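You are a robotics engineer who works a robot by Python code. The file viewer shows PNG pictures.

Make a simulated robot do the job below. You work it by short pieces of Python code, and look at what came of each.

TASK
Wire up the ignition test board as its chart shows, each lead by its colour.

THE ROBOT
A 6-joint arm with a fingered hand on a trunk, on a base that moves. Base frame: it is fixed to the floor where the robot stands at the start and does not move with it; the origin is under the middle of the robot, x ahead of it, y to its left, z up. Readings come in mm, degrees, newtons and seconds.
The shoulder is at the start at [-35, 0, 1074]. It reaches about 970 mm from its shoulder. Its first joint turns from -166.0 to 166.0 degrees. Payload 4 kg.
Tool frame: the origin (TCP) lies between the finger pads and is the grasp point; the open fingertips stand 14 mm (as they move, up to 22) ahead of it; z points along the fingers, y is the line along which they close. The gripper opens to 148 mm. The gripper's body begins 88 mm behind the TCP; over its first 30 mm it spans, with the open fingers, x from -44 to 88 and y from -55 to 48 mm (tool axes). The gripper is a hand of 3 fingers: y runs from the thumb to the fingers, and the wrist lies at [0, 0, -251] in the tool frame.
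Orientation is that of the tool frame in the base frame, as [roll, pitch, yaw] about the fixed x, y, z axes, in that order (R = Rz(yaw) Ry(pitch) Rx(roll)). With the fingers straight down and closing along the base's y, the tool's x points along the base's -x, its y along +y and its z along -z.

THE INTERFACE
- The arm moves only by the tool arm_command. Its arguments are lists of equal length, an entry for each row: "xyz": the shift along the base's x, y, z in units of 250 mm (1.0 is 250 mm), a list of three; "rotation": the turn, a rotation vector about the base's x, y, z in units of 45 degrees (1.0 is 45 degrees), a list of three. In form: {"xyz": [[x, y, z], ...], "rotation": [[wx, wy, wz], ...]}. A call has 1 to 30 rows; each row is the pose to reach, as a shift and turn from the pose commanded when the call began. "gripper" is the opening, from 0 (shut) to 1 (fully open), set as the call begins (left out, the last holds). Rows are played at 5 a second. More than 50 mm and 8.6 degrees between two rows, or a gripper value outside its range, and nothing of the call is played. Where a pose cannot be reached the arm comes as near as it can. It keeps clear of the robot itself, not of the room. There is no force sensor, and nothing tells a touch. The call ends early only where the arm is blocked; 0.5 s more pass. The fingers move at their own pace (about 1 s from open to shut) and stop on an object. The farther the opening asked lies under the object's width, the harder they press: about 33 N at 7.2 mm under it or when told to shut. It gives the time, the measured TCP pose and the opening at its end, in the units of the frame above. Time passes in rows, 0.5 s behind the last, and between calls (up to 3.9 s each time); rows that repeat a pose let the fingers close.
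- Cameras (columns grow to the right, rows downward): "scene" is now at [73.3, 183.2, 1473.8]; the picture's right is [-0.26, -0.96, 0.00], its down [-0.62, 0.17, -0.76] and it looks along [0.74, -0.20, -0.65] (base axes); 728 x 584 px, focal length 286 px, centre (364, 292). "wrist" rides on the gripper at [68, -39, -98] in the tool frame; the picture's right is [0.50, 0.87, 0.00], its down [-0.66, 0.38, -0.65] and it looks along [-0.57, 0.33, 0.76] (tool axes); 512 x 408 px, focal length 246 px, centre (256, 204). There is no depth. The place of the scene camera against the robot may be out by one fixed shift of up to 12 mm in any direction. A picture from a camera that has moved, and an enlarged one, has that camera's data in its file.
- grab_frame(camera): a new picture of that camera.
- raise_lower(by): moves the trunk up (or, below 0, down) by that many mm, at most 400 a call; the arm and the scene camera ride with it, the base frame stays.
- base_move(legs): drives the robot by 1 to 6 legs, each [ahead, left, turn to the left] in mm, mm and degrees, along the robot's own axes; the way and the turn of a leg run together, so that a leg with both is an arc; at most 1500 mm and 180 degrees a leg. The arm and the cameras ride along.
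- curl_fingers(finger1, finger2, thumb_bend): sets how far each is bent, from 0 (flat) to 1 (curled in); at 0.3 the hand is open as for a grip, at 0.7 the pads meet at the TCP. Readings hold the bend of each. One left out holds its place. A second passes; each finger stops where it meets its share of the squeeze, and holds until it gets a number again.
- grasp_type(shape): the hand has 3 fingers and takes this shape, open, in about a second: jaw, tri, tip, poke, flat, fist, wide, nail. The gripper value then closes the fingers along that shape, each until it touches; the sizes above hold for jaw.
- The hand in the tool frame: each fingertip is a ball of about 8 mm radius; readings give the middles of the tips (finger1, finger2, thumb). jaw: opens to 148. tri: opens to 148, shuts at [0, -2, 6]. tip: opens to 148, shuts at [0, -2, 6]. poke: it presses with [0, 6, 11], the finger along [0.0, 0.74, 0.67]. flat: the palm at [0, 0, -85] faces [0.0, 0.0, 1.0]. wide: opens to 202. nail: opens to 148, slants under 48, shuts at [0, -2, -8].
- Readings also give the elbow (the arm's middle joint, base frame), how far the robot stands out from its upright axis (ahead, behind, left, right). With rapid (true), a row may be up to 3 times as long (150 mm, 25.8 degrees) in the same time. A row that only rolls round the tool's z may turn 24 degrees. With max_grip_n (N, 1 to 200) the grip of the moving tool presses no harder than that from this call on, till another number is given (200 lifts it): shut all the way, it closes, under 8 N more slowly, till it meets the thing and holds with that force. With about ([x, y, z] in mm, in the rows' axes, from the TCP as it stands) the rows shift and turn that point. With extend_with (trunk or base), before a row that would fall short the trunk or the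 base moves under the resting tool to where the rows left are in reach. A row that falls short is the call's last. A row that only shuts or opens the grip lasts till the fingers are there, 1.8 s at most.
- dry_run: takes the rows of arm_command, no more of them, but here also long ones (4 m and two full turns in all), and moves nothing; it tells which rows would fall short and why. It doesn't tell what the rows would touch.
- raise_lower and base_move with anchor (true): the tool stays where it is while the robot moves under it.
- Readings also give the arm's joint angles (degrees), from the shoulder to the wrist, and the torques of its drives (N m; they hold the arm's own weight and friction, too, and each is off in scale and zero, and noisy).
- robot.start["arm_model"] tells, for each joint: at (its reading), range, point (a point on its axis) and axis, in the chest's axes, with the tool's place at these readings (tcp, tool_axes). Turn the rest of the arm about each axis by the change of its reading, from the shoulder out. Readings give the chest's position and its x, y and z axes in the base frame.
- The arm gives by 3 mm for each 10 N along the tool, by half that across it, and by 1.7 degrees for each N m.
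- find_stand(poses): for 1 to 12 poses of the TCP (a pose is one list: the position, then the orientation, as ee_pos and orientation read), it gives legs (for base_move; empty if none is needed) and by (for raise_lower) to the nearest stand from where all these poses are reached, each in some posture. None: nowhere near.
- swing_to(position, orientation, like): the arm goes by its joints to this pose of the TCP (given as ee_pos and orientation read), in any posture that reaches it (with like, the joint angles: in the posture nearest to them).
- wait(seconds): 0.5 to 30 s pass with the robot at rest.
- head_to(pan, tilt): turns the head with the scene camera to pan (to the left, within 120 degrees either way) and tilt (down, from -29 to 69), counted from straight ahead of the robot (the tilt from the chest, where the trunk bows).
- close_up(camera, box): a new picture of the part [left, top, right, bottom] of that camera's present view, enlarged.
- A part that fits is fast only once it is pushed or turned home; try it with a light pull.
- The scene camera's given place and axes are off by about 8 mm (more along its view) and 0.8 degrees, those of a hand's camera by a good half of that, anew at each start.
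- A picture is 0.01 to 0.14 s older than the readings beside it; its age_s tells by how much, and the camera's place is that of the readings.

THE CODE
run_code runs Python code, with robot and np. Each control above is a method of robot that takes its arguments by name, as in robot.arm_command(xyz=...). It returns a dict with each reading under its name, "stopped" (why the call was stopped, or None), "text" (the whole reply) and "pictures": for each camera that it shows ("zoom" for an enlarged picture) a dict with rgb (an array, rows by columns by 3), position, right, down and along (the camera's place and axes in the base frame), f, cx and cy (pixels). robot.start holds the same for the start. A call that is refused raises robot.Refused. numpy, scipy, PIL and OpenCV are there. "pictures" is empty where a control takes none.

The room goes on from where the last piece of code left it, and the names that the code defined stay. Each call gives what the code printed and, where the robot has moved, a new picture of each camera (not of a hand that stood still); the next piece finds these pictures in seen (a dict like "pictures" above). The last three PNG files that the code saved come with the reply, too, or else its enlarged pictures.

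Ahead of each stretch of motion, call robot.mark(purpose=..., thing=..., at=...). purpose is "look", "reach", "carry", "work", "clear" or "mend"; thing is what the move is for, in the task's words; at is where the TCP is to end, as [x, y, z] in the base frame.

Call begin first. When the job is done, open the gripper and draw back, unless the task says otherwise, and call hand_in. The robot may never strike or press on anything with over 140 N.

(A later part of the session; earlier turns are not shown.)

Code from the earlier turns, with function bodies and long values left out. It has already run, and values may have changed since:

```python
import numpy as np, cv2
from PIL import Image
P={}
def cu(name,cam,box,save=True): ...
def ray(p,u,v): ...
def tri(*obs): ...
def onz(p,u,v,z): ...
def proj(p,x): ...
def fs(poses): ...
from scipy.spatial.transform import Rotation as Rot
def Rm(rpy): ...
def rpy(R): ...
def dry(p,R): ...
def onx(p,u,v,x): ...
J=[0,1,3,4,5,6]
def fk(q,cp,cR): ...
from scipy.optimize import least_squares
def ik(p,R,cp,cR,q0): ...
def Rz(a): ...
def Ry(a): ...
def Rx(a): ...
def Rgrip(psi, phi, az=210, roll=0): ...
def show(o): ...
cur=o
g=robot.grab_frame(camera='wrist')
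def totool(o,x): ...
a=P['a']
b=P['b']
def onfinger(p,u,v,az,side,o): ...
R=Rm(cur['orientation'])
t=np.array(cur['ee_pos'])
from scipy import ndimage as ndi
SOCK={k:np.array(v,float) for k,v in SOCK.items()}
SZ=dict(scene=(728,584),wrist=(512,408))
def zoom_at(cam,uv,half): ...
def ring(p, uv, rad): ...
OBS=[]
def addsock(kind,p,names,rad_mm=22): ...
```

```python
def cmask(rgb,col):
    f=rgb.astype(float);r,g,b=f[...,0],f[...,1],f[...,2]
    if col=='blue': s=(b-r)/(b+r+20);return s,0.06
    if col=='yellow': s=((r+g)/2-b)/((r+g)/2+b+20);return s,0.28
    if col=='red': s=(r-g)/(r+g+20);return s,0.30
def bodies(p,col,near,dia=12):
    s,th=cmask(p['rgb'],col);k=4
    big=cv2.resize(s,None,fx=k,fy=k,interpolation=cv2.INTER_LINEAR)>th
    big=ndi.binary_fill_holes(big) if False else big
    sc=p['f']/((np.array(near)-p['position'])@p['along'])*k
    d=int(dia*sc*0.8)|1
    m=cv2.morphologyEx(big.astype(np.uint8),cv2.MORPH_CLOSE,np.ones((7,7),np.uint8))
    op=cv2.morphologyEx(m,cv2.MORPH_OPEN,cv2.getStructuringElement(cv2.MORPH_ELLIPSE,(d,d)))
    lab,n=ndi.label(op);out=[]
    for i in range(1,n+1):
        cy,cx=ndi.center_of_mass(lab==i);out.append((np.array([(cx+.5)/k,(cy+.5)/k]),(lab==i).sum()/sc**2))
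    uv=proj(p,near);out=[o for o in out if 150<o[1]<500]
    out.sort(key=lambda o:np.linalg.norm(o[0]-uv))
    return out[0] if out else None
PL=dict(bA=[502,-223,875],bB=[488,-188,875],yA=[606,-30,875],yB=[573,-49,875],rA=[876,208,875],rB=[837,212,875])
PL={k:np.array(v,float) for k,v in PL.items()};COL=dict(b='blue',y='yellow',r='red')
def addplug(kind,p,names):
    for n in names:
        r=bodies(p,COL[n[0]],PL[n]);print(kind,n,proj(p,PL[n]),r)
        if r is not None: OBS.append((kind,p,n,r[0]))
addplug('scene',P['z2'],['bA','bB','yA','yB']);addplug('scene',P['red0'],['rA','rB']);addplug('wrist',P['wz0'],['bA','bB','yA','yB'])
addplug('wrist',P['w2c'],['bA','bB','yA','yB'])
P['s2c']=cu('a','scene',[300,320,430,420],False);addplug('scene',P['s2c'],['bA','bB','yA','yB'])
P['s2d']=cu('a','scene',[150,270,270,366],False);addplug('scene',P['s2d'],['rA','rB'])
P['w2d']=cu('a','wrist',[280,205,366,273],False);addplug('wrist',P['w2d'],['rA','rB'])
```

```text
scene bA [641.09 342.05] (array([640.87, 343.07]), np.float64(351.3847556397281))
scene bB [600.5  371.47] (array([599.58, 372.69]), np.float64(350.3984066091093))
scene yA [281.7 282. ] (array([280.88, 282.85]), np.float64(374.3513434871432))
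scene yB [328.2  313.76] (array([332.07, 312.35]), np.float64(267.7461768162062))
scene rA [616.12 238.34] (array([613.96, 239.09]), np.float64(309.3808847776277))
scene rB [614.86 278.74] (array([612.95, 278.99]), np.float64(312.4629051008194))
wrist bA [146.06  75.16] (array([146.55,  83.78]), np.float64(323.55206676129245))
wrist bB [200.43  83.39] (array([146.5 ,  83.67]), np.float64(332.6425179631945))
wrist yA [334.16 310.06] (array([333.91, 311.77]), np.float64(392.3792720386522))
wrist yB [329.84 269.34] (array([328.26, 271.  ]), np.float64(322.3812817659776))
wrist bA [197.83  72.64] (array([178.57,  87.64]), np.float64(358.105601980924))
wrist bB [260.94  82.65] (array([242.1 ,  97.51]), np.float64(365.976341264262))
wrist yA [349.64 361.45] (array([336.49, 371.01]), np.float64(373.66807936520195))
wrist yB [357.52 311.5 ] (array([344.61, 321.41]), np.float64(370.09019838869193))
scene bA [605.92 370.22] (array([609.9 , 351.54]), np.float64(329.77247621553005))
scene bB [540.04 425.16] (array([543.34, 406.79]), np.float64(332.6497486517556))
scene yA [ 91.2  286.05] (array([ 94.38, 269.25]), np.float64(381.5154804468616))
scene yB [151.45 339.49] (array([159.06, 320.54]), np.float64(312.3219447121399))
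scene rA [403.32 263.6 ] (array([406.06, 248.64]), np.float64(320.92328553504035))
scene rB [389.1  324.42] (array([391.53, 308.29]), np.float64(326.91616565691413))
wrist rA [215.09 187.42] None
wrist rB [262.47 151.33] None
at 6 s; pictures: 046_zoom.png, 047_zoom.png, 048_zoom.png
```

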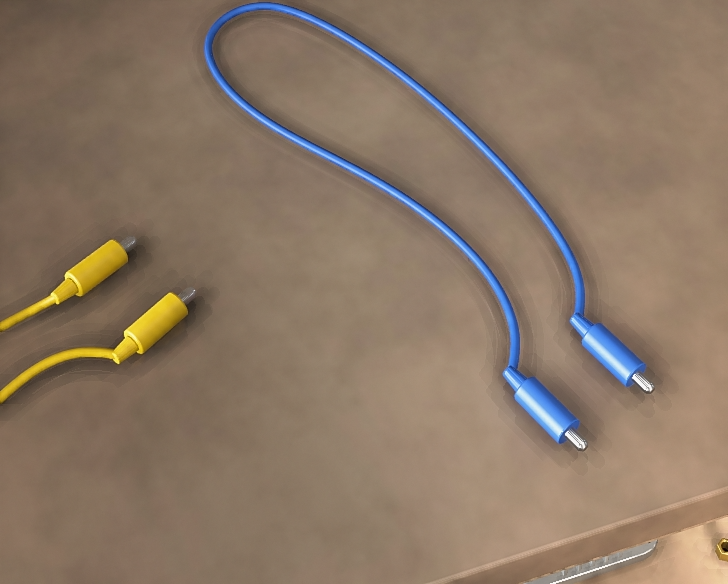

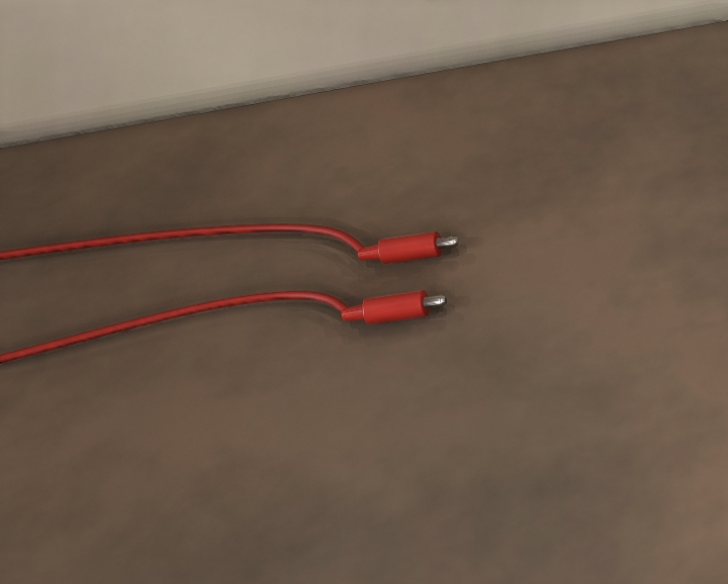

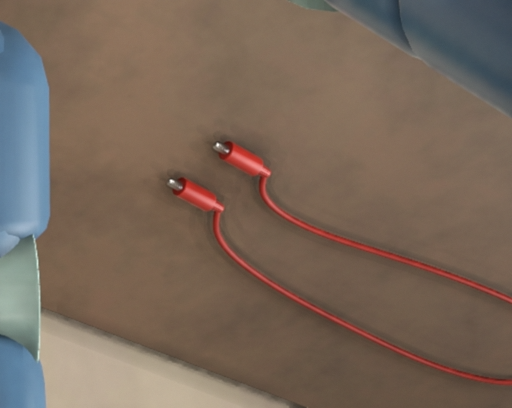

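```python
CAL=dict(scene=np.zeros(6),wrist=np.zeros(6))
def fix(p,kind,cal=None,shift=None):
    c=CAL[kind] if cal is None else cal
    R=np.array([p['right'],p['down'],p['along']]).T
    u,_,vt=np.linalg.svd(R);R=u@vt
    q=dict(p);q['position']=np.array(p['position'])+R@c[:3]+(0 if shift is None else shift)
    R2=R@Rot.from_rotvec(np.radians(c[3:6])).as_matrix()
    q['right'],q['down'],q['along']=R2.T
    return q
def bundle(OBS,odo=False,verbose=True):
    names=sorted(set(o[2] for o in OBS if o[2] not in SOCK))
    sk=list(SOCK)
    x0=np.r_[np.zeros(12),793,0,906,868,[SOCK[k][1] for k in sk],np.concatenate([PL[n][:2] for n in names]),0,0,0]
    def unpack(x):
        L={k:np.array([x[12]+x[13]*(x[16+i]+300)/100,x[16+i],x[14]]) for i,k in enumerate(sk)}
        for i,n in enumerate(names): L[n]=np.array([x[23+2*i],x[24+2*i],x[15]+6])
        return dict(scene=x[:6],wrist=x[6:12]),L
    def f(x):
        C,L=unpack(x);r=[]
        for kind,p,n,uv in OBS:
            start=p['position'][1]>100 if kind=='scene' else abs(p['position'][2]-1470.1)<.3 and p['position'][0]<300
            q=fix(p,kind,C[kind],np.r_[x[-3:-1],0] if (odo and start) else None)
            sc=q['f']/((L[n]-q['position'])@q['along'])
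            r+=list((proj(q,L[n])-uv)/sc/0.5)
        r+=list(x[:3]/7)+list(x[3:6]/.5)+list(x[6:9]/3)+list(x[9:12]/.3)+list(x[-3:]/5)
        return np.array(r)
    s=least_squares(f,x0,loss='soft_l1',f_scale=2);C,L=unpack(s.x)
    if verbose:
        print('cost',s.cost,'scene',C['scene'],'wrist',C['wrist'],'table',s.x[15],'odo',s.x[-3:])
        cov=np.linalg.inv(s.jac.T@s.jac);print('sd',np.sqrt(np.diag(cov))[:17])
        for k,v in L.items(): print(k,v)
        print('res mm',(s.fun[:2*len(OBS)]*.5).round(1))
    return C,L,s.x
C,L,x=bundle(OBS);C2,L2,x2=bundle(OBS,True)
```

```text
cost 193.71214621720364 scene [-6.09  1.51  0.29  0.16 -0.26 -1.15] wrist [-0.28  1.22 -0.6  -0.17 -0.07 -0.94] table 853.6276319825647 odo [0. 0. 0.]
sd [3.15 3.65 2.8  0.17 0.1  0.1  2.69 2.86 2.78 0.24 0.13 0.06 3.54 0.21
 3.75 3.18 3.17]
coil [ 820.56 -122.52  891.99]
pulse [ 821.98 -207.11  891.99]
charge [ 823.   -267.61  891.99]
rin [ 824.2  -339.15  891.99]
rout [ 825.05 -389.59  891.99]
iin [ 826.22 -459.02  891.99]
iout [ 827.1  -511.52  891.99]
bA [ 522.29 -229.43  859.63]
bB [ 506.73 -194.19  859.63]
rA [894.18 221.63 859.63]
rB [854.55 225.06 859.63]
yA [624.2  -27.9  859.63]
yB [590.55 -49.48 859.63]
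res mm [-0.4  0.1 -0.3  0.1 -0.1  0.1  0.   0.1  0.1  0.   0.1  0.1  0.2  0.1
 -0.3 -0.2 -0.2 -0.2 -0.  -0.1  0.1  0.  -0.  -0.1 -0.1 -0.1  0.1 -0.1
  0.1 -0.1  0.  -0.1 -0.  -0.1  0.1 -0.2  0.2 -0.2  0.1 -0.1  0.1  0.1
  0.   0.3 -0.3  0.2  1.   0.1  0.1  0.  -1.4  1.4  0.  -0.5 -0.2 -0.4
 -2.3 -1.5 37.   3.7 -0.3  0.8 -0.7  0.4  0.7  0.4  0.1 -0.5  1.1 -0.3
 -0.8 -0.7 -0.6 -0.3  0.7 -0.7  0.4 -0.2 -0.1  0.2 -0.   0.4  0.2  0.4]
cost 186.8706662485153 scene [-4.68 -4.67  5.33  0.02  0.28 -0.65] wrist [ 3.11  0.15 -1.91 -0.16 -0.38 -0.33] table 873.2686776051111 odo [ 6.93 -5.32  0.  ]
sd [4.03 4.49 3.48 0.18 0.23 0.21 3.43 2.81 2.98 0.24 0.22 0.22 7.63 0.53
 8.99 9.39 3.92]
coil [ 805.8  -130.09  909.89]
pulse [ 806.04 -211.98  909.89]
charge [ 806.21 -270.47  909.89]
rin [ 806.41 -339.61  909.89]
rout [ 806.55 -388.42  909.89]
iin [ 806.74 -455.57  909.89]
iout [ 806.89 -506.3   909.89]
bA [ 515.42 -229.71  879.27]
bB [ 500.81 -195.46  879.27]
rA [880.77 202.26 879.27]
rB [842.57 206.1  879.27]
yA [616.62 -35.96 879.27]
yB [583.7  -56.49 879.27]
res mm [-0.2  0.1 -0.1  0.1  0.   0.1  0.1  0.1  0.1  0.   0.2  0.   0.3  0.
 -0.2 -0.  -0.1 -0.  -0.1  0.  -0.   0.1  0.  -0.1 -0.1 -0.1 -0.  -0.1
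 -0.1 -0.1 -0.2 -0.1 -0.3 -0.1 -0.2 -0.2  0.1 -0.3  0.  -0.2  0.  -0.1
  0.   0.  -0.1  0.3  1.2  0.2  0.3  0.1 -1.1  1.5  0.1 -0.4 -0.1 -0.3
 -1.7 -1.2 36.3  3.8  0.   1.1 -0.3  0.6  0.7  0.5  0.  -0.5  0.7 -0.3
 -1.1 -0.8 -0.7 -0.4  0.6 -0.7  0.4 -0.3  0.   0.2 -0.1  0.3  0.1  0.3]
at 6 s; pictures: none, as the robot has not moved
```

```python
OBS=[o for o in OBS if not(o[1] is P['wz0'] and o[2] in('bA','bB'))]
from scipy.spatial.transform import Slerp
from scipy.interpolate import PchipInterpolator
CMD=[np.array(cur['ee_pos']),Rm(cur['orientation'])]
def rows_for(way,step=40,astep=7,ease=True,minrows=1):
    # way: list of (p,R); smooth path from CMD through way
    ps=[CMD[0]]+[np.array(w[0],float) for w in way];Rs=[CMD[1]]+[w[1] for w in way]
    t=[0]
    for i in range(1,len(ps)):
        a=np.degrees(Rot.from_matrix(Rs[i]@Rs[i-1].T).magnitude())
        t.append(t[-1]+max(np.linalg.norm(ps[i]-ps[i-1])/step,a/astep,1e-3))
    t=np.array(t);sl=Slerp(t,Rot.from_matrix(Rs))
    pi=PchipInterpolator(t,np.array(ps)) if len(ps)>2 else (lambda s: ps[0]+np.outer(s/t[-1],ps[1]-ps[0]))
    n=max(int(np.ceil(t[-1])),minrows)
    while True:
        if ease and n>=3:
            w=np.ones(n+1);w[0]=.5;w[-1]=.35;w[-2]=.75;s=np.cumsum(w)/w.sum()*t[-1]
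        else: s=np.arange(1,n+1)/n*t[-1]
        s=np.minimum(s,t[-1]);pp=np.array(pi(s));RR=sl(s)
        d=np.linalg.norm(np.diff(np.vstack([ps[0],pp]),axis=0),axis=1).max()
        allR=Rot.concatenate([Rot.from_matrix(Rs[0]),RR]);da=np.degrees((allR[1:]*allR[:-1].inv()).magnitude()).max()
        if d<49 and da<8.4: break
        n+=1
    return pp,RR
def rel(pp,RR):
    return [list(map(float,(p-CMD[0])/250)) for p in pp],[list(map(float,v/45)) for v in (RR*Rot.from_matrix(CMD[1]).inv()).as_rotvec(degrees=True)]
def check(way,**k):
    pp,RR=rows_for(way,**k);idx=np.unique(np.linspace(0,len(pp)-1,min(30,len(pp))).round().astype(int))
    x,r=rel(pp[idx],RR[idx]);print(len(pp),'rows',robot.dry_run(xyz=x,rotation=r)['text'])
    q=np.array(cur['joint angles']);cp=np.array(cur['chest position']);cR=np.array(cur['chest axes']).T;qs=[]
    for p,R in zip(pp,RR.as_matrix()):
        q,e=ik(p,R,cp,cR,q);qs.append(np.r_[q[J],e])
    qs=np.array(qs);print('q min',qs.min(0).round(0),'max',qs.max(0).round(0),'end',qs[-1].round(0),'maxstep',np.abs(np.diff(qs,axis=0)).max() if len(qs)>1 else 0)
def move(way,quiet=False,extra={},**k):
    global cur
    pp,RR=rows_for(way,**k)
    nch=int(np.ceil(len(pp)/30));
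    for idx in np.array_split(np.arange(len(pp)),nch):
        x,r=rel(pp[idx],RR[idx]);o=robot.arm_command(xyz=x,rotation=r,**extra);cur=o
        CMD[0]=pp[idx[-1]].copy();CMD[1]=RR[int(idx[-1])].as_matrix()
        if o['stopped']:
            print('STOPPED',o['stopped']);CMD[0]=np.array(o['ee_pos']);CMD[1]=Rm(o['orientation']);break
    err=np.array(o['ee_pos'])-CMD[0];ae=Rot.from_matrix(Rm(o['orientation'])@CMD[1].T).as_rotvec(degrees=True)
    if not quiet: print('t',o['time'],'pos',o['ee_pos'],'err',err,'aerr',ae,'\n q',o['joint angles'],'tips',o['fingertips'],o['bend'],'base',o['robot x, y, heading'],'chest',o['chest position'])
    return o
PHI=22
w=[([500,-240,1210],Rgrip(-95,6)),([512,-226,1070],Rgrip(-157,PHI))]
check(w)
```

```text
20 rows every row is in reach
fingertips at the last pose, as now bent (base frame): [[519.0, -222.0, 1064.0], [507.0, -250.0, 1069.0], [491.0, -212.0, 1070.0]]
q min [  -2.   -8.   61.  -10.   85. -100.    0.] max [ 14.  11.  94.   2. 113.  40.   0.] end [-1. 11. 93. -8. 86. 40.  0.] maxstep 8.301566827321647
at 6 s; pictures: scene, wrist
```

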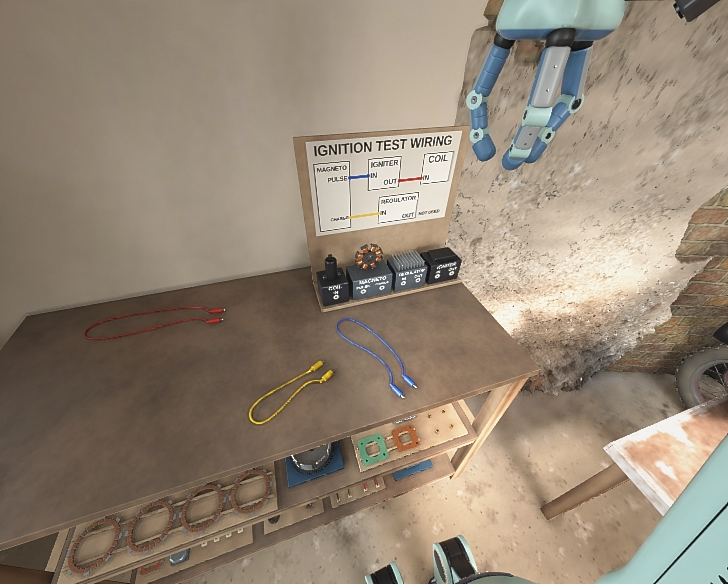

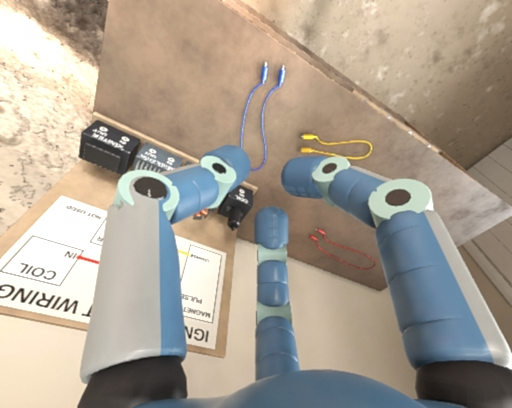

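```python
robot.mark(purpose='reach',thing='blue lead, first plug',at=[512,-226,1030])
w=[([500,-240,1200],Rgrip(-95,6)),([512,-226,1030],Rgrip(-157,PHI))]
o=move(w)
```

```text
t 11.0 pos [511.6, -225.1, 1031.3] err [-0.4  0.9  1.3] aerr [-0.2   0.   -0.17] 
 q [-1.3, 13.3, 0.0, 97.2, -8.4, 80.6, 41.3] tips [[-18.2, -10.0, -46.4], [-20.0, 11.3, 5.8], [0.1, -16.0, 0.7]] [1.0, 0.62, 0.63] base [130.3, -196.4, -0.2] chest [69.6, -198.5, 1078.9]
at 11 s; pictures: scene, wrist
```

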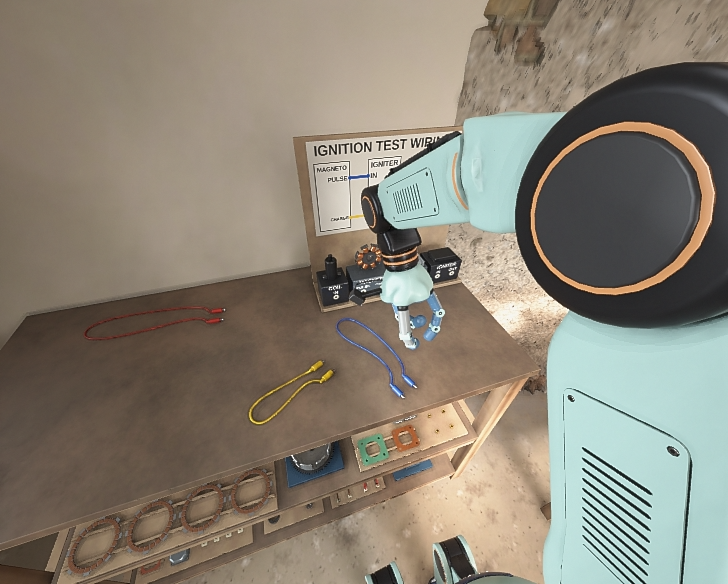

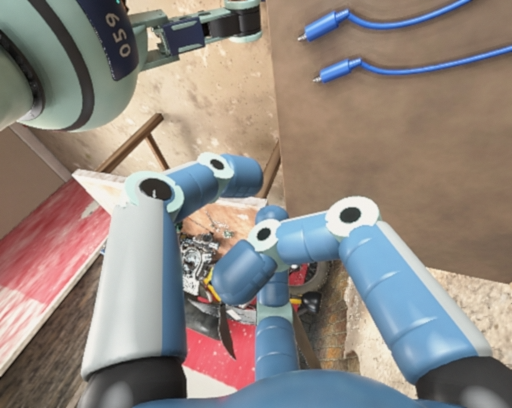

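```python
P['w3']=seen['wrist'];P['s3']=seen['scene']
P['s3h']=cu('a','scene',[365,285,475,373])
P['w3p']=cu('b','wrist',[280,0,400,96])
P['w3h']=cu('c','wrist',[170,130,380,320])
for k in PL: PL[k]=L2[k]
addplug('wrist',P['w3p'],['bA','bB'])
```

```text
wrist bA [166.89 306.79] (array([229.19, 308.31]), np.float64(267.7905782924788))
wrist bB [ 94.91 114.7 ] (array([158.44, 128.38]), np.float64(219.89502864113726))
at 11 s; pictures: a.png, b.png, c.png
```

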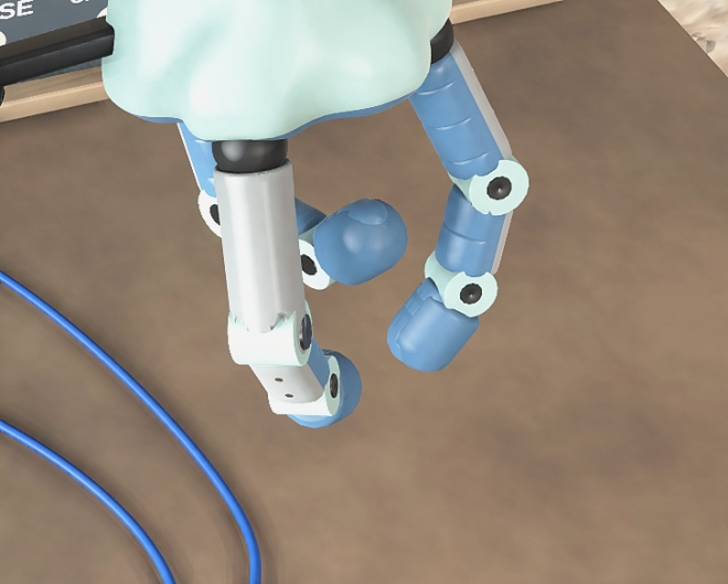

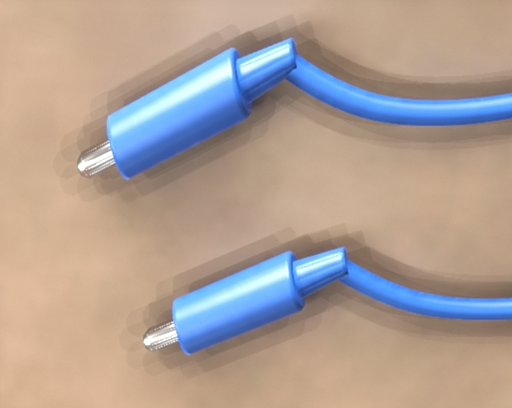

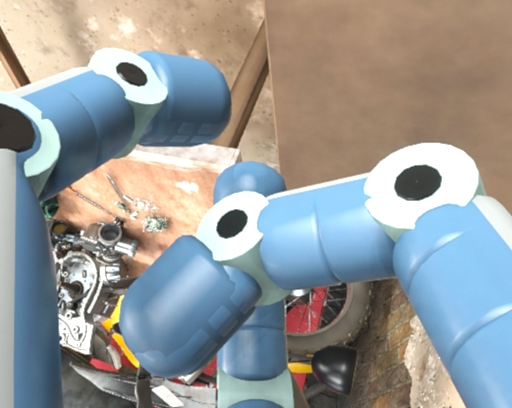

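```python
from scipy.spatial import ConvexHull
def projN(p,X):
    r=np.asarray(X)-p['position'];zz=r@p['along']
    return np.stack([p['cx']+p['f']*(r@p['right'])/zz,p['cy']+p['f']*(r@p['down'])/zz],-1)
def edgepts(p,col,th=None):
    s,t0=cmask(p['rgb'],col);k=3
    if col=='blue':
        f=p['rgb'].astype(float);s=f[...,2]-f[...,0];t0=45
    big=(cv2.resize(s,None,fx=k,fy=k,interpolation=cv2.INTER_LINEAR)>(th or t0)).astype(np.uint8)
    cs,_=cv2.findContours(big,cv2.RETR_EXTERNAL,cv2.CHAIN_APPROX_NONE)
    cs=[c[:,0,:] for c in cs if len(c)>60]
    return (np.vstack(cs)[::3]+.5)/k
def rim(c,d,s,r,n=40):
    a=np.cross(d,[0,0,1.] if abs(d[2])<.9 else [1.,0,0]);a/=np.linalg.norm(a);b=np.cross(d,a);t=np.linspace(0,2*np.pi,n,endpoint=False)
    return c+s*d+r*(np.outer(np.cos(t),a)+np.outer(np.sin(t),b))
def hull(p,X):
    U=projN(p,X);return U[ConvexHull(U).vertices]
def sdist(poly,Q):
    A=poly;B=np.roll(poly,-1,0);E=B-A
    t=np.clip(((Q[:,None]-A)*E).sum(2)/((E*E).sum(1)+1e-12),0,1)
    D=np.linalg.norm(Q[:,None]-(A+t[...,None]*E),axis=2).min(1)
    cr=E[:,0]*(Q[:,None,1]-A[:,1])-E[:,1]*(Q[:,None,0]-A[:,0])
    return np.where((cr>0).all(1),-D,D)
DIM=dict(r=6.0,L=26.0,pin=9.0)
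def bodyX(c,d,r=None,L=None):
    r=r or DIM['r'];L=L or DIM['L']
    return np.vstack([rim(c,d,L/2,r-.6),rim(c,d,L/2-.6,r),rim(c,d,-L/2+.6,r),rim(c,d,-L/2,r-.6)])
def coneX(c,d): return np.vstack([rim(c,d,-DIM['L']/2,3.8),rim(c,d,-DIM['L']/2-9,2.6)])
def pinX(c,d): return np.vstack([rim(c,d,DIM['L']/2,2),rim(c,d,DIM['L']/2+DIM['pin']-1.5,2),rim(c,d,DIM['L']/2+DIM['pin'],.7)])
def dirv(psi,el=0): 
    a,e=np.radians([psi,el]);return np.array([np.cos(a)*np.cos(e),np.sin(a)*np.cos(e),np.sin(e)])
def selpts(p,E,c,d,tol):
    sc=p['f']/((c-p['position'])@p['along'])
    m=np.abs(sdist(hull(p,bodyX(c,d)),E))<tol*sc
    m&=sdist(hull(p,coneX(c,d)),E)>0.8*sc;m&=sdist(hull(p,pinX(c,d)),E)>0.8*sc
    return E[m],sc
def fitflat(p,col,c,psi,free=True):
    # one view: plug level; returns centre, heading, (r,L) at the given height
    E=edgepts(p,col);x=np.array([c[0],c[1],psi,DIM['r'],DIM['L']])
    E=E[np.linalg.norm(E-proj(p,c),axis=1)<30*p['f']/((c-p['position'])@p['along'])]
    for tol in (4,2.5,1.2,0.8):
        Q,sc=selpts(p,E,np.r_[x[:2],c[2]],dirv(x[2]),tol)
        f=lambda x: np.r_[sdist(hull(p,bodyX(np.r_[x[:2],c[2]],dirv(x[2]),x[3],x[4])),Q)/sc,(x[3]-DIM['r'])*(.3 if free else 30),(x[4]-DIM['L'])*(.3 if free else 30)]
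        s=least_squares(f,x,loss='soft_l1',f_scale=.2,diff_step=1e-5);x=s.x
    return np.r_[x[:2],c[2]],x[2],x[3:],np.sqrt(np.mean(s.fun**2)),len(Q)
def overlay(p,items,name):
    im=p['rgb'].copy()
    for c,d in items:
        for X in (bodyX(c,d),pinX(c,d),coneX(c,d)):
            cv2.polylines(im,[((hull(p,X)-.5)*16).round().astype(np.int32)],True,(0,255,0),1,cv2.LINE_AA,4)
    Image.fromarray(im).save(name+'.png')
PSI=dict(bA=-157,bB=-157,yA=-60,yB=-61,rA=-98,rB=-97)
old=[o for o in OBS if o[2] in PL];OBS=[o for o in OBS if o[2] not in PL]
for kind,p,n,uv in old:
    c=onz(p,*uv,874);r=fitflat(p,COL[n[0]],c,PSI[n]);print(kind,n,r[0],round(r[1],1),r[2],round(r[3],2),r[4])
    OBS.append((kind,p,n,proj(p,r[0])))
C,L,x=bundle(OBS);C2,L2,x2=bundle(OBS,True)
```

```text
scene bA [ 500.28 -223.82  874.  ] -157.3 [ 5.96 25.29] 0.1 86
scene bB [ 486.18 -188.33  874.  ] -157.4 [ 6.01 25.29] 0.08 86
scene yA [606.84 -30.66 874.  ] -64.4 [ 6.69 25.11] 0.14 66
scene yB [572.54 -48.79 874.  ] -61.1 [ 6.66 26.14] 0.12 75
scene rA [876.78 207.91 874.  ] -96.1 [ 5.81 24.95] 0.08 94
scene rB [838.16 211.71 874.  ] -96.5 [ 5.88 25.06] 0.09 97
wrist yA [608.77 -30.27 874.  ] -62.5 [ 6.46 26.03] 0.28 20
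wrist yB [575.04 -48.51 874.  ] -60.2 [ 6.59 25.95] 0.29 34
wrist bA [ 513.38 -228.82  874.  ] -157.8 [ 5.7  25.02] 0.1 100
wrist bB [ 499.07 -193.31  874.  ] -158.0 [ 5.76 24.99] 0.1 101
wrist yA [618.1  -34.83 874.  ] -63.6 [ 6.58 25.76] 0.17 83
wrist yB [584.61 -53.57 874.  ] -60.8 [ 6.54 25.71] 0.17 87
scene bA [ 508.03 -229.11  874.  ] -157.7 [ 5.97 25.45] 0.08 115
scene bB [ 493.77 -193.19  874.  ] -157.7 [ 5.99 25.49] 0.09 119
scene yA [615.02 -33.93 874.  ] -63.8 [ 6.55 26.1 ] 0.12 125
scene yB [580.63 -52.46 874.  ] -60.9 [ 6.51 26.38] 0.09 128
scene rA [887.09 205.8  874.  ] -96.1 [ 5.87 25.62] 0.08 130
scene rB [848.13 209.91 874.  ] -96.3 [ 5.93 25.72] 0.08 139
wrist bA [ 528.64 -231.68  874.  ] -157.7 [ 5.59 24.28] 0.05 233
wrist bB [ 515.11 -198.04  874.  ] -157.9 [ 5.59 24.45] 0.05 248
cost 20.33585777449727 scene [-0.96  3.03  2.37  0.26 -0.27 -1.04] wrist [-6.85 -0.51 -4.27 -0.14  0.14 -0.83] table 851.2875714863032 odo [0. 0. 0.]
sd [1.34 3.15 1.99 0.17 0.09 0.09 1.24 2.46 2.2  0.21 0.13 0.06 1.23 0.19
 3.94 3.4  0.92]
coil [ 821.07 -127.87  890.13]
pulse [ 822.34 -212.58  890.13]
charge [ 823.25 -273.15  890.13]
rin [ 824.32 -344.62  890.13]
rout [ 825.08 -395.13  890.13]
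iin [ 826.12 -464.67  890.13]
iout [ 826.91 -517.18  890.13]
bA [ 520.27 -235.5   857.29]
bB [ 504.98 -198.96  857.29]
rA [896.35 214.88 857.29]
rB [856.55 218.29 857.29]
yA [625.2  -33.8  857.29]
yB [590.58 -53.25 857.29]
res mm [-0.6  0.2 -0.4  0.1 -0.2  0.1 -0.1  0.1 -0.   0.   0.2  0.   0.3 -0.
 -0.5 -0.3 -0.3 -0.2  0.   0.   0.1  0.1 -0.  -0.1 -0.  -0.1  0.2 -0.1
  0.1 -0.2  0.1 -0.2  0.1 -0.3  0.2 -0.3  0.1 -0.3  0.2 -0.2  0.2  0.
  0.2  0.2  0.1  0.4  0.1  0.4 -0.3  0.4 -0.1  0.2 -0.  -0.3 -0.2 -0.2
 -0.5  0.8 -0.7  0.8 -0.1  0.1 -0.   0.1  0.4 -0.4  0.8 -0.4 -0.1 -0.2
  0.  -0.3  0.3 -0.   0.2 -0.1  0.1  0.3  0.2  0.2  0.   0.  -0.1 -0.1]
cost 13.882502235320812 scene [-6.08  1.47  4.15  0.22  0.42 -0.42] wrist [-6.23 -0.92 -4.3  -0.1  -0.37 -0.09] table 851.0007115187698 odo [3.63 1.68 0.  ]
sd [2.08 3.82 3.24 0.17 0.21 0.19 1.25 2.53 2.52 0.21 0.2  0.2  2.4  0.48
 5.74 5.7  1.82]
coil [ 822.7  -133.64  889.69]
pulse [ 822.56 -218.31  889.69]
charge [ 822.45 -278.79  889.69]
rin [ 822.32 -350.19  889.69]
rout [ 822.24 -400.67  889.69]
iin [ 822.12 -470.12  889.69]
iout [ 822.02 -522.56  889.69]
bA [ 520.21 -236.27  857.  ]
bB [ 505.5  -199.47  857.  ]
rA [903.46 207.89 857.  ]
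rB [863.76 211.95 857.  ]
yA [628.39 -36.37 857.  ]
yB [593.49 -55.28 857.  ]
res mm [-0.5  0.2 -0.3  0.1 -0.1  0.1 -0.1  0.1  0.  -0.   0.2 -0.1  0.3 -0.1
 -0.3 -0.2 -0.2 -0.1 -0.  -0.  -0.   0.   0.  -0.1 -0.  -0.1  0.1 -0.1
 -0.1 -0.1 -0.1 -0.1 -0.1 -0.2 -0.  -0.2  0.  -0.3  0.1 -0.2  0.2 -0.
  0.2  0.1  0.2  0.4  0.2  0.4 -0.2  0.4  0.   0.2  0.  -0.2 -0.1 -0.2
 -0.2  0.8 -0.3  0.9 -0.1  0.1 -0.   0.1  0.1 -0.4  0.6 -0.4 -0.2 -0.2
 -0.  -0.3  0.3 -0.1  0.2 -0.2  0.   0.2  0.1  0.2  0.  -0.  -0.1 -0.1]
at 11 s; pictures: none, as the robot has not moved
```

```python
o=robot.curl_fingers(finger2=0.605,thumb_bend=0.605);show(o);cur=o
cu('a','scene',[365,285,475,373]);cu('c','wrist',[170,130,380,320])
```

```text
stopped : None
time : 11.8
ee_pos : [511.5, -225.2, 1031.5]
orientation : [-168.7, 19.0, 54.9]
finger_gap : 35.3
bend : [1.0, 0.6, 0.62]
fingertips : [[-18.2, -10.0, -46.4], [-22.3, 13.1, 6.4], [0.2, -19.1, 0.5]]
joint angles : [-1.3, 13.2, 0.0, 97.2, -8.4, 80.6, 41.2]
robot x, y, heading : [130.3, -196.4, -0.2]
stands out : [517.0, 302.0, 356.0, 260.0]
chest position : [69.6, -198.4, 1078.9]
at 12 s; pictures: scene, wrist, a.png, c.png
```

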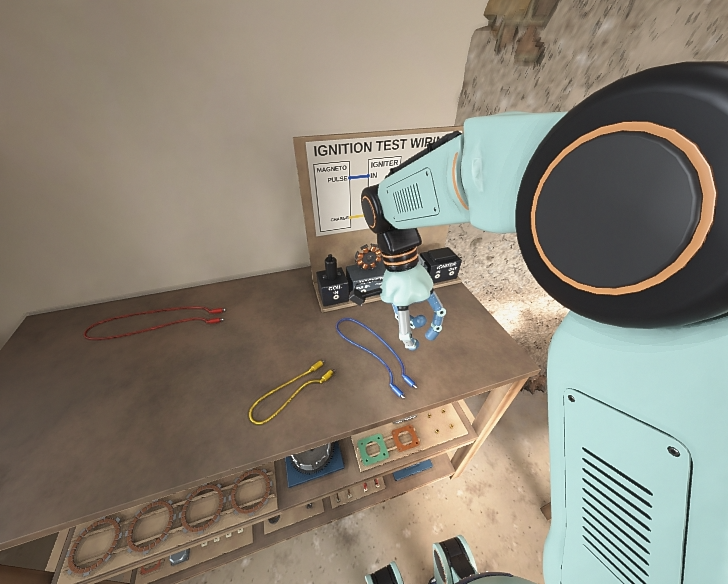

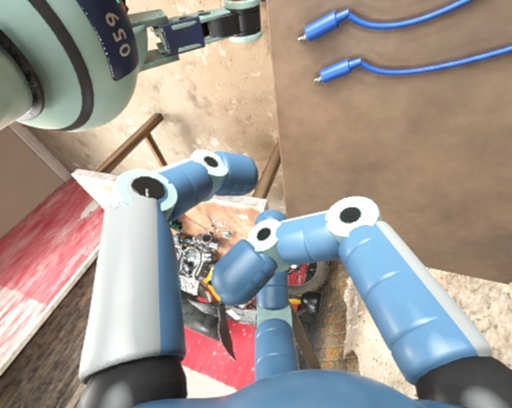

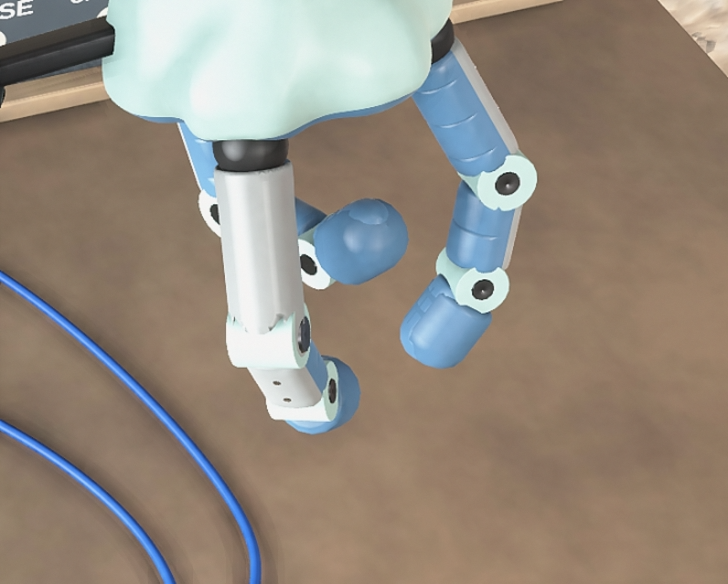

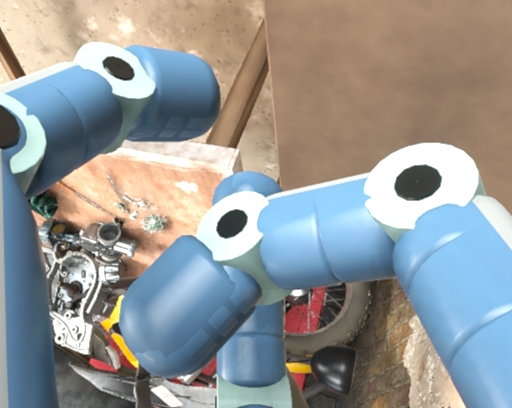

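```python
CAL.update(C2);SOCK.update({k:L2[k] for k in SOCK});PL.update({k:L2[k] for k in PL})
def tipsW(o): 
    R=Rm(o['orientation']);return np.array([np.array(o['ee_pos'])+R@t for t in o['fingertips']])
rs=np.random.RandomState(0);SPH=rs.randn(600,3);SPH/=np.linalg.norm(SPH,axis=1)[:,None]
def drawtips(p,kind,o,name,extra=[]):
    q=fix(p,kind);im=p['rgb'].copy()
    for t in tipsW(o): cv2.polylines(im,[((hull(q,t+8*SPH)-.5)*16).round().astype(np.int32)],True,(255,0,0),1,cv2.LINE_AA,4)
    q['rgb']=im;overlay(q,extra,name)
drawtips(P['a'],'scene',cur,'a');drawtips(P['c'],'wrist',cur,'c');drawtips(P['w0'],'wrist',robot.start,'b')
```

```text
at 12 s; pictures: a.png, c.png, b.png
```

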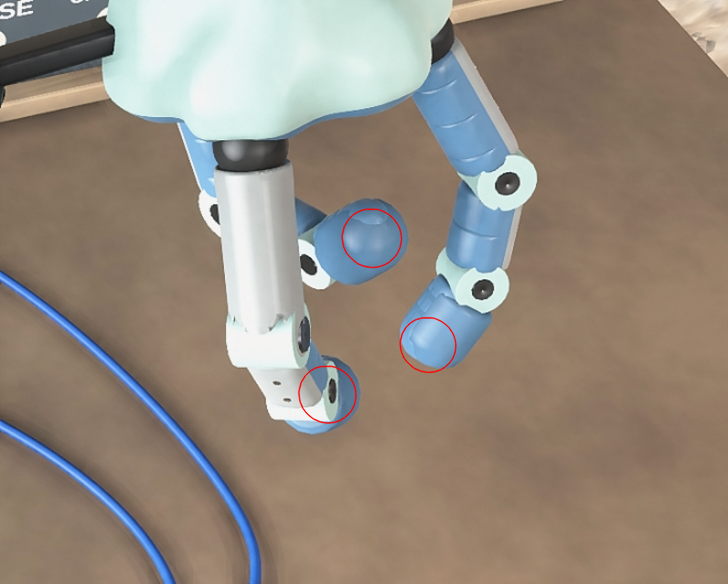

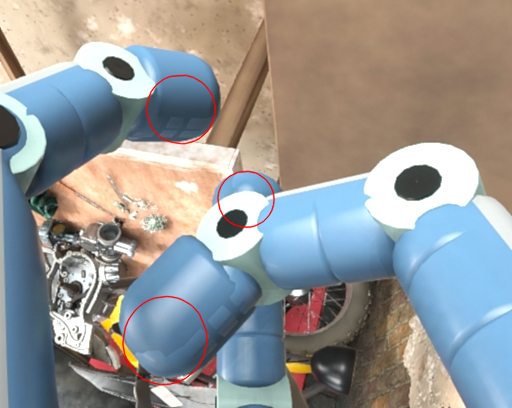

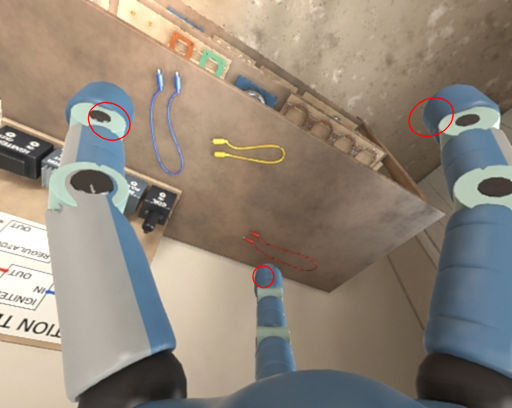

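```python
P['h_s']=cu('a','scene',[398,305,448,355]);P['h_w']=cu('b','wrist',[185,135,295,225]);P['h_w2']=cu('c','wrist',[195,215,315,315])
for p,o in ((P['w0'],robot.start),(P['h_w'],cur)):
    R=Rm(o['orientation']);print(totool(o,p['position']),R.T@p['right'],R.T@p['down'],R.T@p['along'])
HO=dict(cur)
```

```text
[ 70.6  -38.78 -98.32] [ 0.5   0.87 -0.  ] [-0.66  0.38 -0.65] [-0.57  0.33  0.76]
[ 67.37 -40.38 -97.66] [0.5  0.87 0.  ] [-0.65  0.38 -0.65] [-0.57  0.33  0.76]
at 12 s; pictures: a.png, b.png, c.png
```

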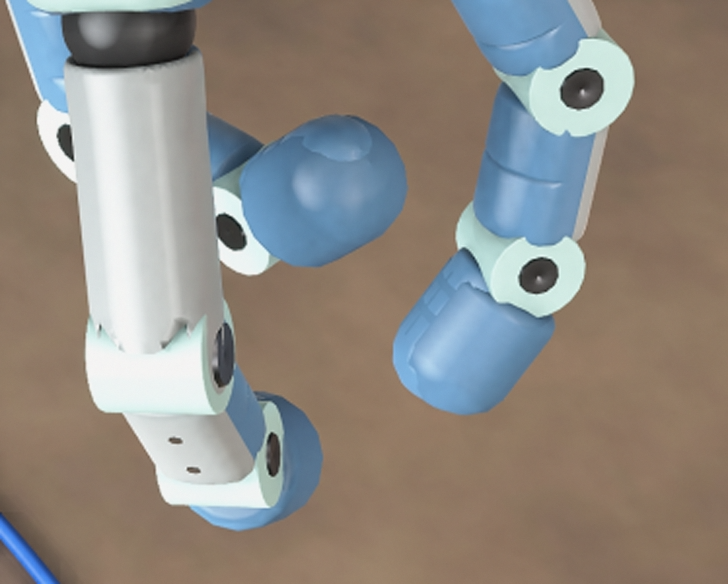

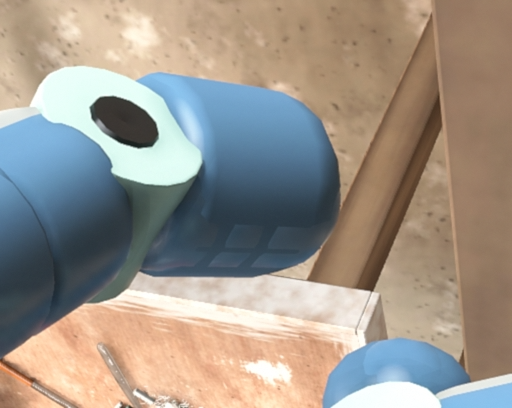

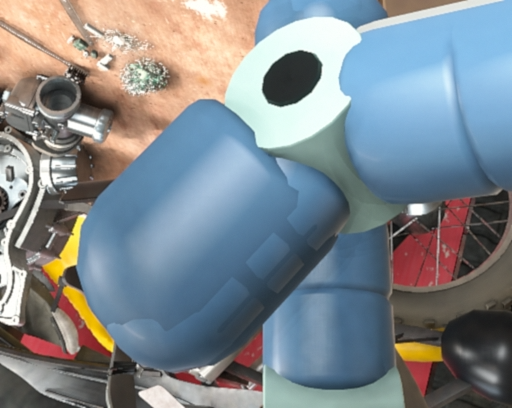

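```python
def gripframe(A,B,phi):
    # A thumb, B finger2 (tool frame). returns G (columns: pin dir, left, up in tool frame), mid
    A=np.array(A,float);B=np.array(B,float);c=(B-A)/np.linalg.norm(B-A)
    zp=np.array([0,0,1.])-c[2]*c;zp/=np.linalg.norm(zp);f=np.cross(c,zp)
    if f@np.array([-.866,-.5,0])<0: f=-f
    a=np.radians(phi);d=f*np.cos(a)+zp*np.sin(a);up=-(zp*np.cos(a)-f*np.sin(a))
    return np.array([d,np.cross(up,d),up]).T,(A+B)/2
def closed_tips(o,chord=28):
    A=np.array(o['fingertips'][2]);B=np.array(o['fingertips'][1]);eA=np.array([0,1,-.05]);eB=np.array([.866,-.5,-.18])
    for s in np.arange(0,30,.05):
        if np.linalg.norm(A+s*eA-B-s*eB)<chord: break
    return A+s*eA,B+s*eB
def pose_for(point,psi,G,mid,el=0,roll=0):
    # tool pose that puts tool point mid at point, pin along heading psi
    R=Rz(psi)@Ry(-el)@Rx(roll)@G.T
    return np.array(point,float)-R@mid,R
A,B=closed_tips(cur);G,mid=gripframe(A,B,PHI);print(A,B,mid);print(G)
psi=-157.7;pt=PL['bA']-3*dirv(psi);pt[2]=851.5+8
p,R=pose_for(pt,psi,G,mid);print(p,rpy(R))
for t in cur['fingertips']: print(Rz(psi).T@(p+R@t-pt))
w=[(p+[0,0,35],R)];check(w)
robot.mark(purpose='reach',thing='blue lead, first plug',at=list(map(float,p)))
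o=move(w)
```

```text
[  0.2  -12.25   0.16] [-16.37   9.67   5.17] [-8.08 -1.29  2.66]
[[-0.7  -0.59 -0.4 ]
 [-0.61  0.78 -0.09]
 [ 0.37  0.18 -0.91]]
[ 528.24 -228.37  858.58] [-174.17   23.52   62.61]
[-5.67 -9.64 49.6 ]
[ 2.5  20.39  0.92]
[  4.32 -19.28   0.33]
5 rows every row is in reach
fingertips at the last pose, as now bent (base frame): [[524.0, -224.0, 945.0], [527.0, -255.0, 897.0], [511.0, -219.0, 897.0]]
q min [ -6.  15.  99. -20.  61.  41.   0.] max [ -2.  25. 104. -10.  77.  47.   0.] end [ -6.  25. 104. -20.  61.  47.   0.] maxstep 5.768841375545904
t 13.3 pos [527.6, -227.5, 894.5] err [-0.64  0.87  0.92] aerr [-0.21 -0.03  0.05] 
 q [-5.8, 25.2, 0.0, 104.4, -19.7, 60.8, 47.4] tips [[-18.2, -10.0, -46.4], [-22.3, 13.1, 6.4], [0.2, -19.1, 0.5]] [1.0, 0.6, 0.62] base [130.3, -196.4, -0.2] chest [69.6, -198.3, 1078.9]
at 13 s; pictures: scene, wrist
```

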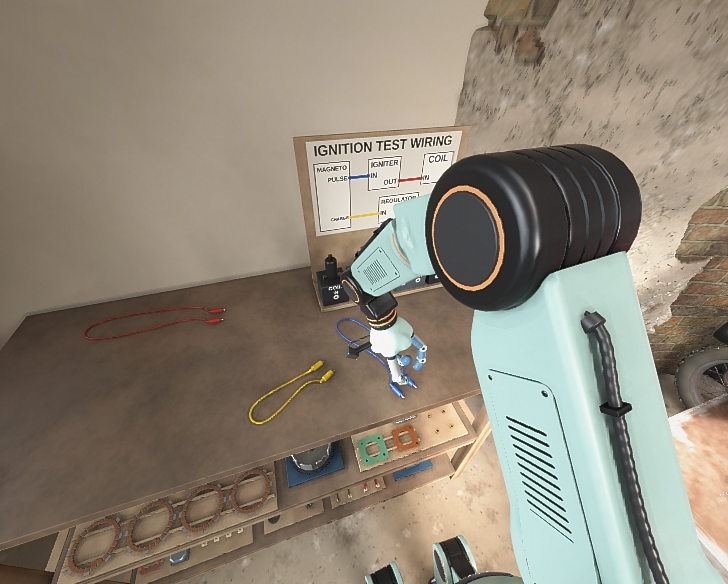

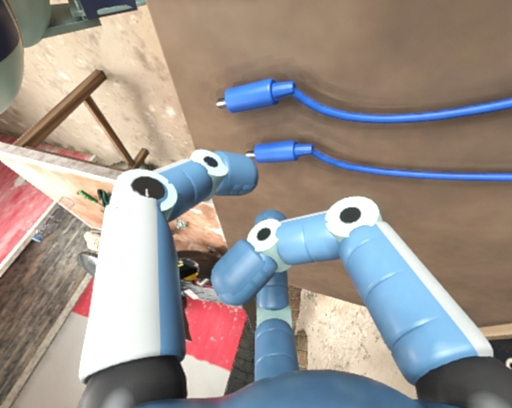

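```python
P['w4p']=cu('b','wrist',[200,65,330,170]);P['s4h']=cu('a','scene',[365,335,445,405])
def fit3d(views,col,c,psi,el=0,free_el=False,tols=(3,1.5,.8,.6),fixz=None,masks=None):
    Es=[]
    for i,p in enumerate(views):
        E=edgepts(p,col);E=E[np.linalg.norm(E-proj(p,c),axis=1)<32*p['f']/((c-p['position'])@p['along'])]
        if masks is not None and masks[i] is not None: E=E[masks[i](E)]
        Es.append(E)
    x=np.r_[c,psi,el].astype(float)
    for tol in tols:
        QS=[selpts(p,E,x[:3],dirv(x[3],x[4]),tol) for p,E in zip(views,Es)]
        def f(x):
            r=[sdist(hull(p,bodyX(x[:3],dirv(x[3],x[4]))),Q)/sc for p,(Q,sc) in zip(views,QS) if len(Q)]
            return np.r_[np.concatenate(r),(x[4]-el)*(.01 if free_el else 10),(x[2]-(fixz or c[2]))*(10 if fixz else .01)]
        s=least_squares(f,x,loss='soft_l1',f_scale=.15,x_scale=[1,1,1,2,2],diff_step=None);x=s.x
    return x,np.sqrt(np.mean(s.fun**2)),[len(Q) for Q,_ in QS]
for key in ('w3p','w4p'):
  q=fix(P[key],'wrist');it=[]
  for n in ('bA','bB'):
    r=fit3d([q],'blue',PL[n],-157.7);print(key,n,r);it.append((r[0][:3],dirv(r[0][3])))
    if key=='w4p': OBS.append(('wrist',P[key],n,proj(q,r[0][:3])))
overlay(q,it,'b')
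print(totool(cur,P['w4p']['position']))
C2,L2,x2=bundle(OBS,True)
drawtips(P['s4h'],'scene',cur,'a',[(PL['bA'],dirv(-157.7)),(PL['bB'],dirv(-157.7))])
```

```text
w3p bA (array([ 520.72, -234.86,  860.14, -157.81,    0.  ]), np.float64(0.062377513178171515), [273])
w3p bB (array([ 506.12, -198.64,  860.13, -157.95,   -0.  ]), np.float64(0.07681188274631028), [298])
w4p bA (array([ 521.2 , -233.13,  857.14, -157.71,   -0.  ]), np.float64(0.04184998263614209), [354])
w4p bB (array([ 506.53, -197.05,  856.81, -157.87,   -0.  ]), np.float64(0.03308931083654894), [429])
[ 68.11 -40.14 -97.05]
cost 14.67361175203976 scene [-6.13  3.49  2.86  0.19  0.42 -0.45] wrist [-6.82 -1.2  -4.7   0.02 -0.33 -0.08] table 846.7465047892686 odo [2.94 2.86 0.  ]
sd [1.99 2.76 2.56 0.17 0.21 0.18 1.11 2.47 2.07 0.16 0.2  0.19 1.69 0.45
 2.84 2.62 1.79]
coil [ 823.83 -133.43  885.31]
pulse [ 823.74 -218.6   885.31]
charge [ 823.67 -279.46  885.31]
rin [ 823.59 -351.28  885.31]
rout [ 823.54 -402.07  885.31]
iin [ 823.46 -471.95  885.31]
iout [ 823.4  -524.72  885.31]
bA [ 519.61 -236.84  852.75]
bB [ 504.65 -199.6   852.75]
rA [904.43 210.   852.75]
rB [864.55 214.08 852.75]
yA [628.22 -35.66 852.75]
yB [593.15 -54.68 852.75]
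res mm [-0.5  0.2 -0.3  0.1 -0.1  0.1 -0.1  0.1  0.  -0.   0.2 -0.1  0.3 -0.1
 -0.4 -0.2 -0.2 -0.1 -0.  -0.  -0.   0.   0.  -0.1  0.  -0.1  0.1 -0.1
 -0.  -0.1 -0.1 -0.1 -0.1 -0.2  0.  -0.2  0.  -0.3  0.1 -0.2  0.2  0.
  0.3  0.2  0.3  0.4  0.1  0.5 -0.2  0.4  0.   0.2  0.  -0.3 -0.1 -0.2
 -0.1  0.7 -0.3  0.8 -0.2  0.1  0.1  0.1  0.1 -0.4  0.5 -0.4 -0.1 -0.3
 -0.1 -0.2  0.3 -0.1  0.2 -0.2 -0.   0.3  0.1  0.2  0.1 -0.1  0.  -0.
 -0.2 -0.2 -0.   0.3]
at 13 s; pictures: b.png, a.png
```

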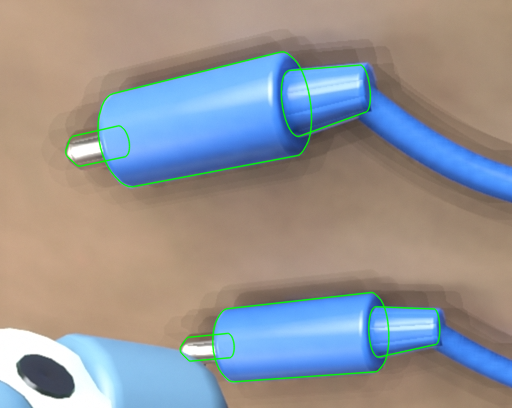

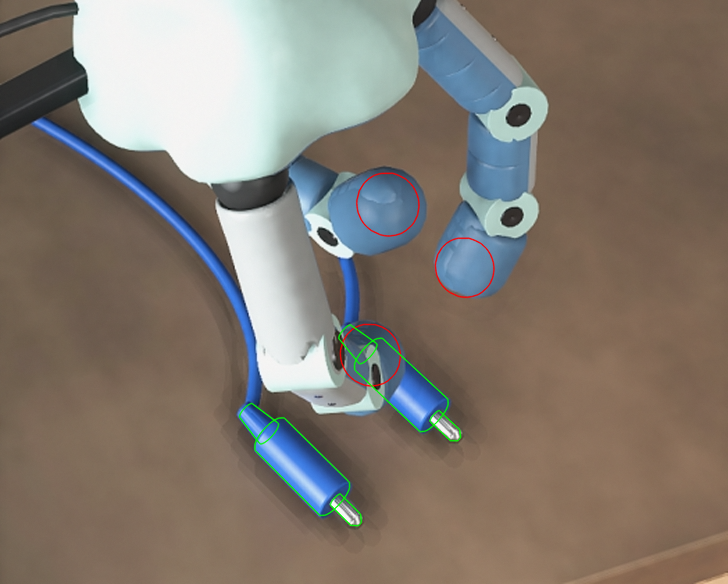

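```python
CAL.update(C2);SOCK.update({k:L2[k] for k in SOCK});PL.update({k:L2[k] for k in PL})
CMD[0]=CMD[0]+np.array([-.5,.9,1.0])
pt=np.array([520,-236,0.])-3*dirv(psi);pt[2]=848.5+8-0.5
p,R=pose_for(pt,psi,G,mid)
o=move([(p,R)],step=12);print(tipsW(o))
P['w5p']=cu('b','wrist',[180,80,350,270]);P['s5h']=cu('a','scene',[365,345,445,410])
```

```text
t 14.8 pos [528.7, -227.8, 857.2] err [0.67 0.3  2.12] aerr [-0.21 -0.03 -0.05] 
 q [-5.6, 29.4, 0.0, 104.7, -20.7, 56.6, 49.1] tips [[-18.2, -10.0, -46.4], [-24.2, 11.1, 6.1], [-0.1, -19.3, -3.4]] [1.0, 0.6, 0.6] base [130.3, -196.4, -0.2] chest [69.6, -198.4, 1078.9]
[[ 525.02 -223.3   907.7 ]
 [ 526.4  -254.83  860.36]
 [ 512.91 -217.28  862.09]]
at 15 s; pictures: scene, wrist, b.png, a.png
```

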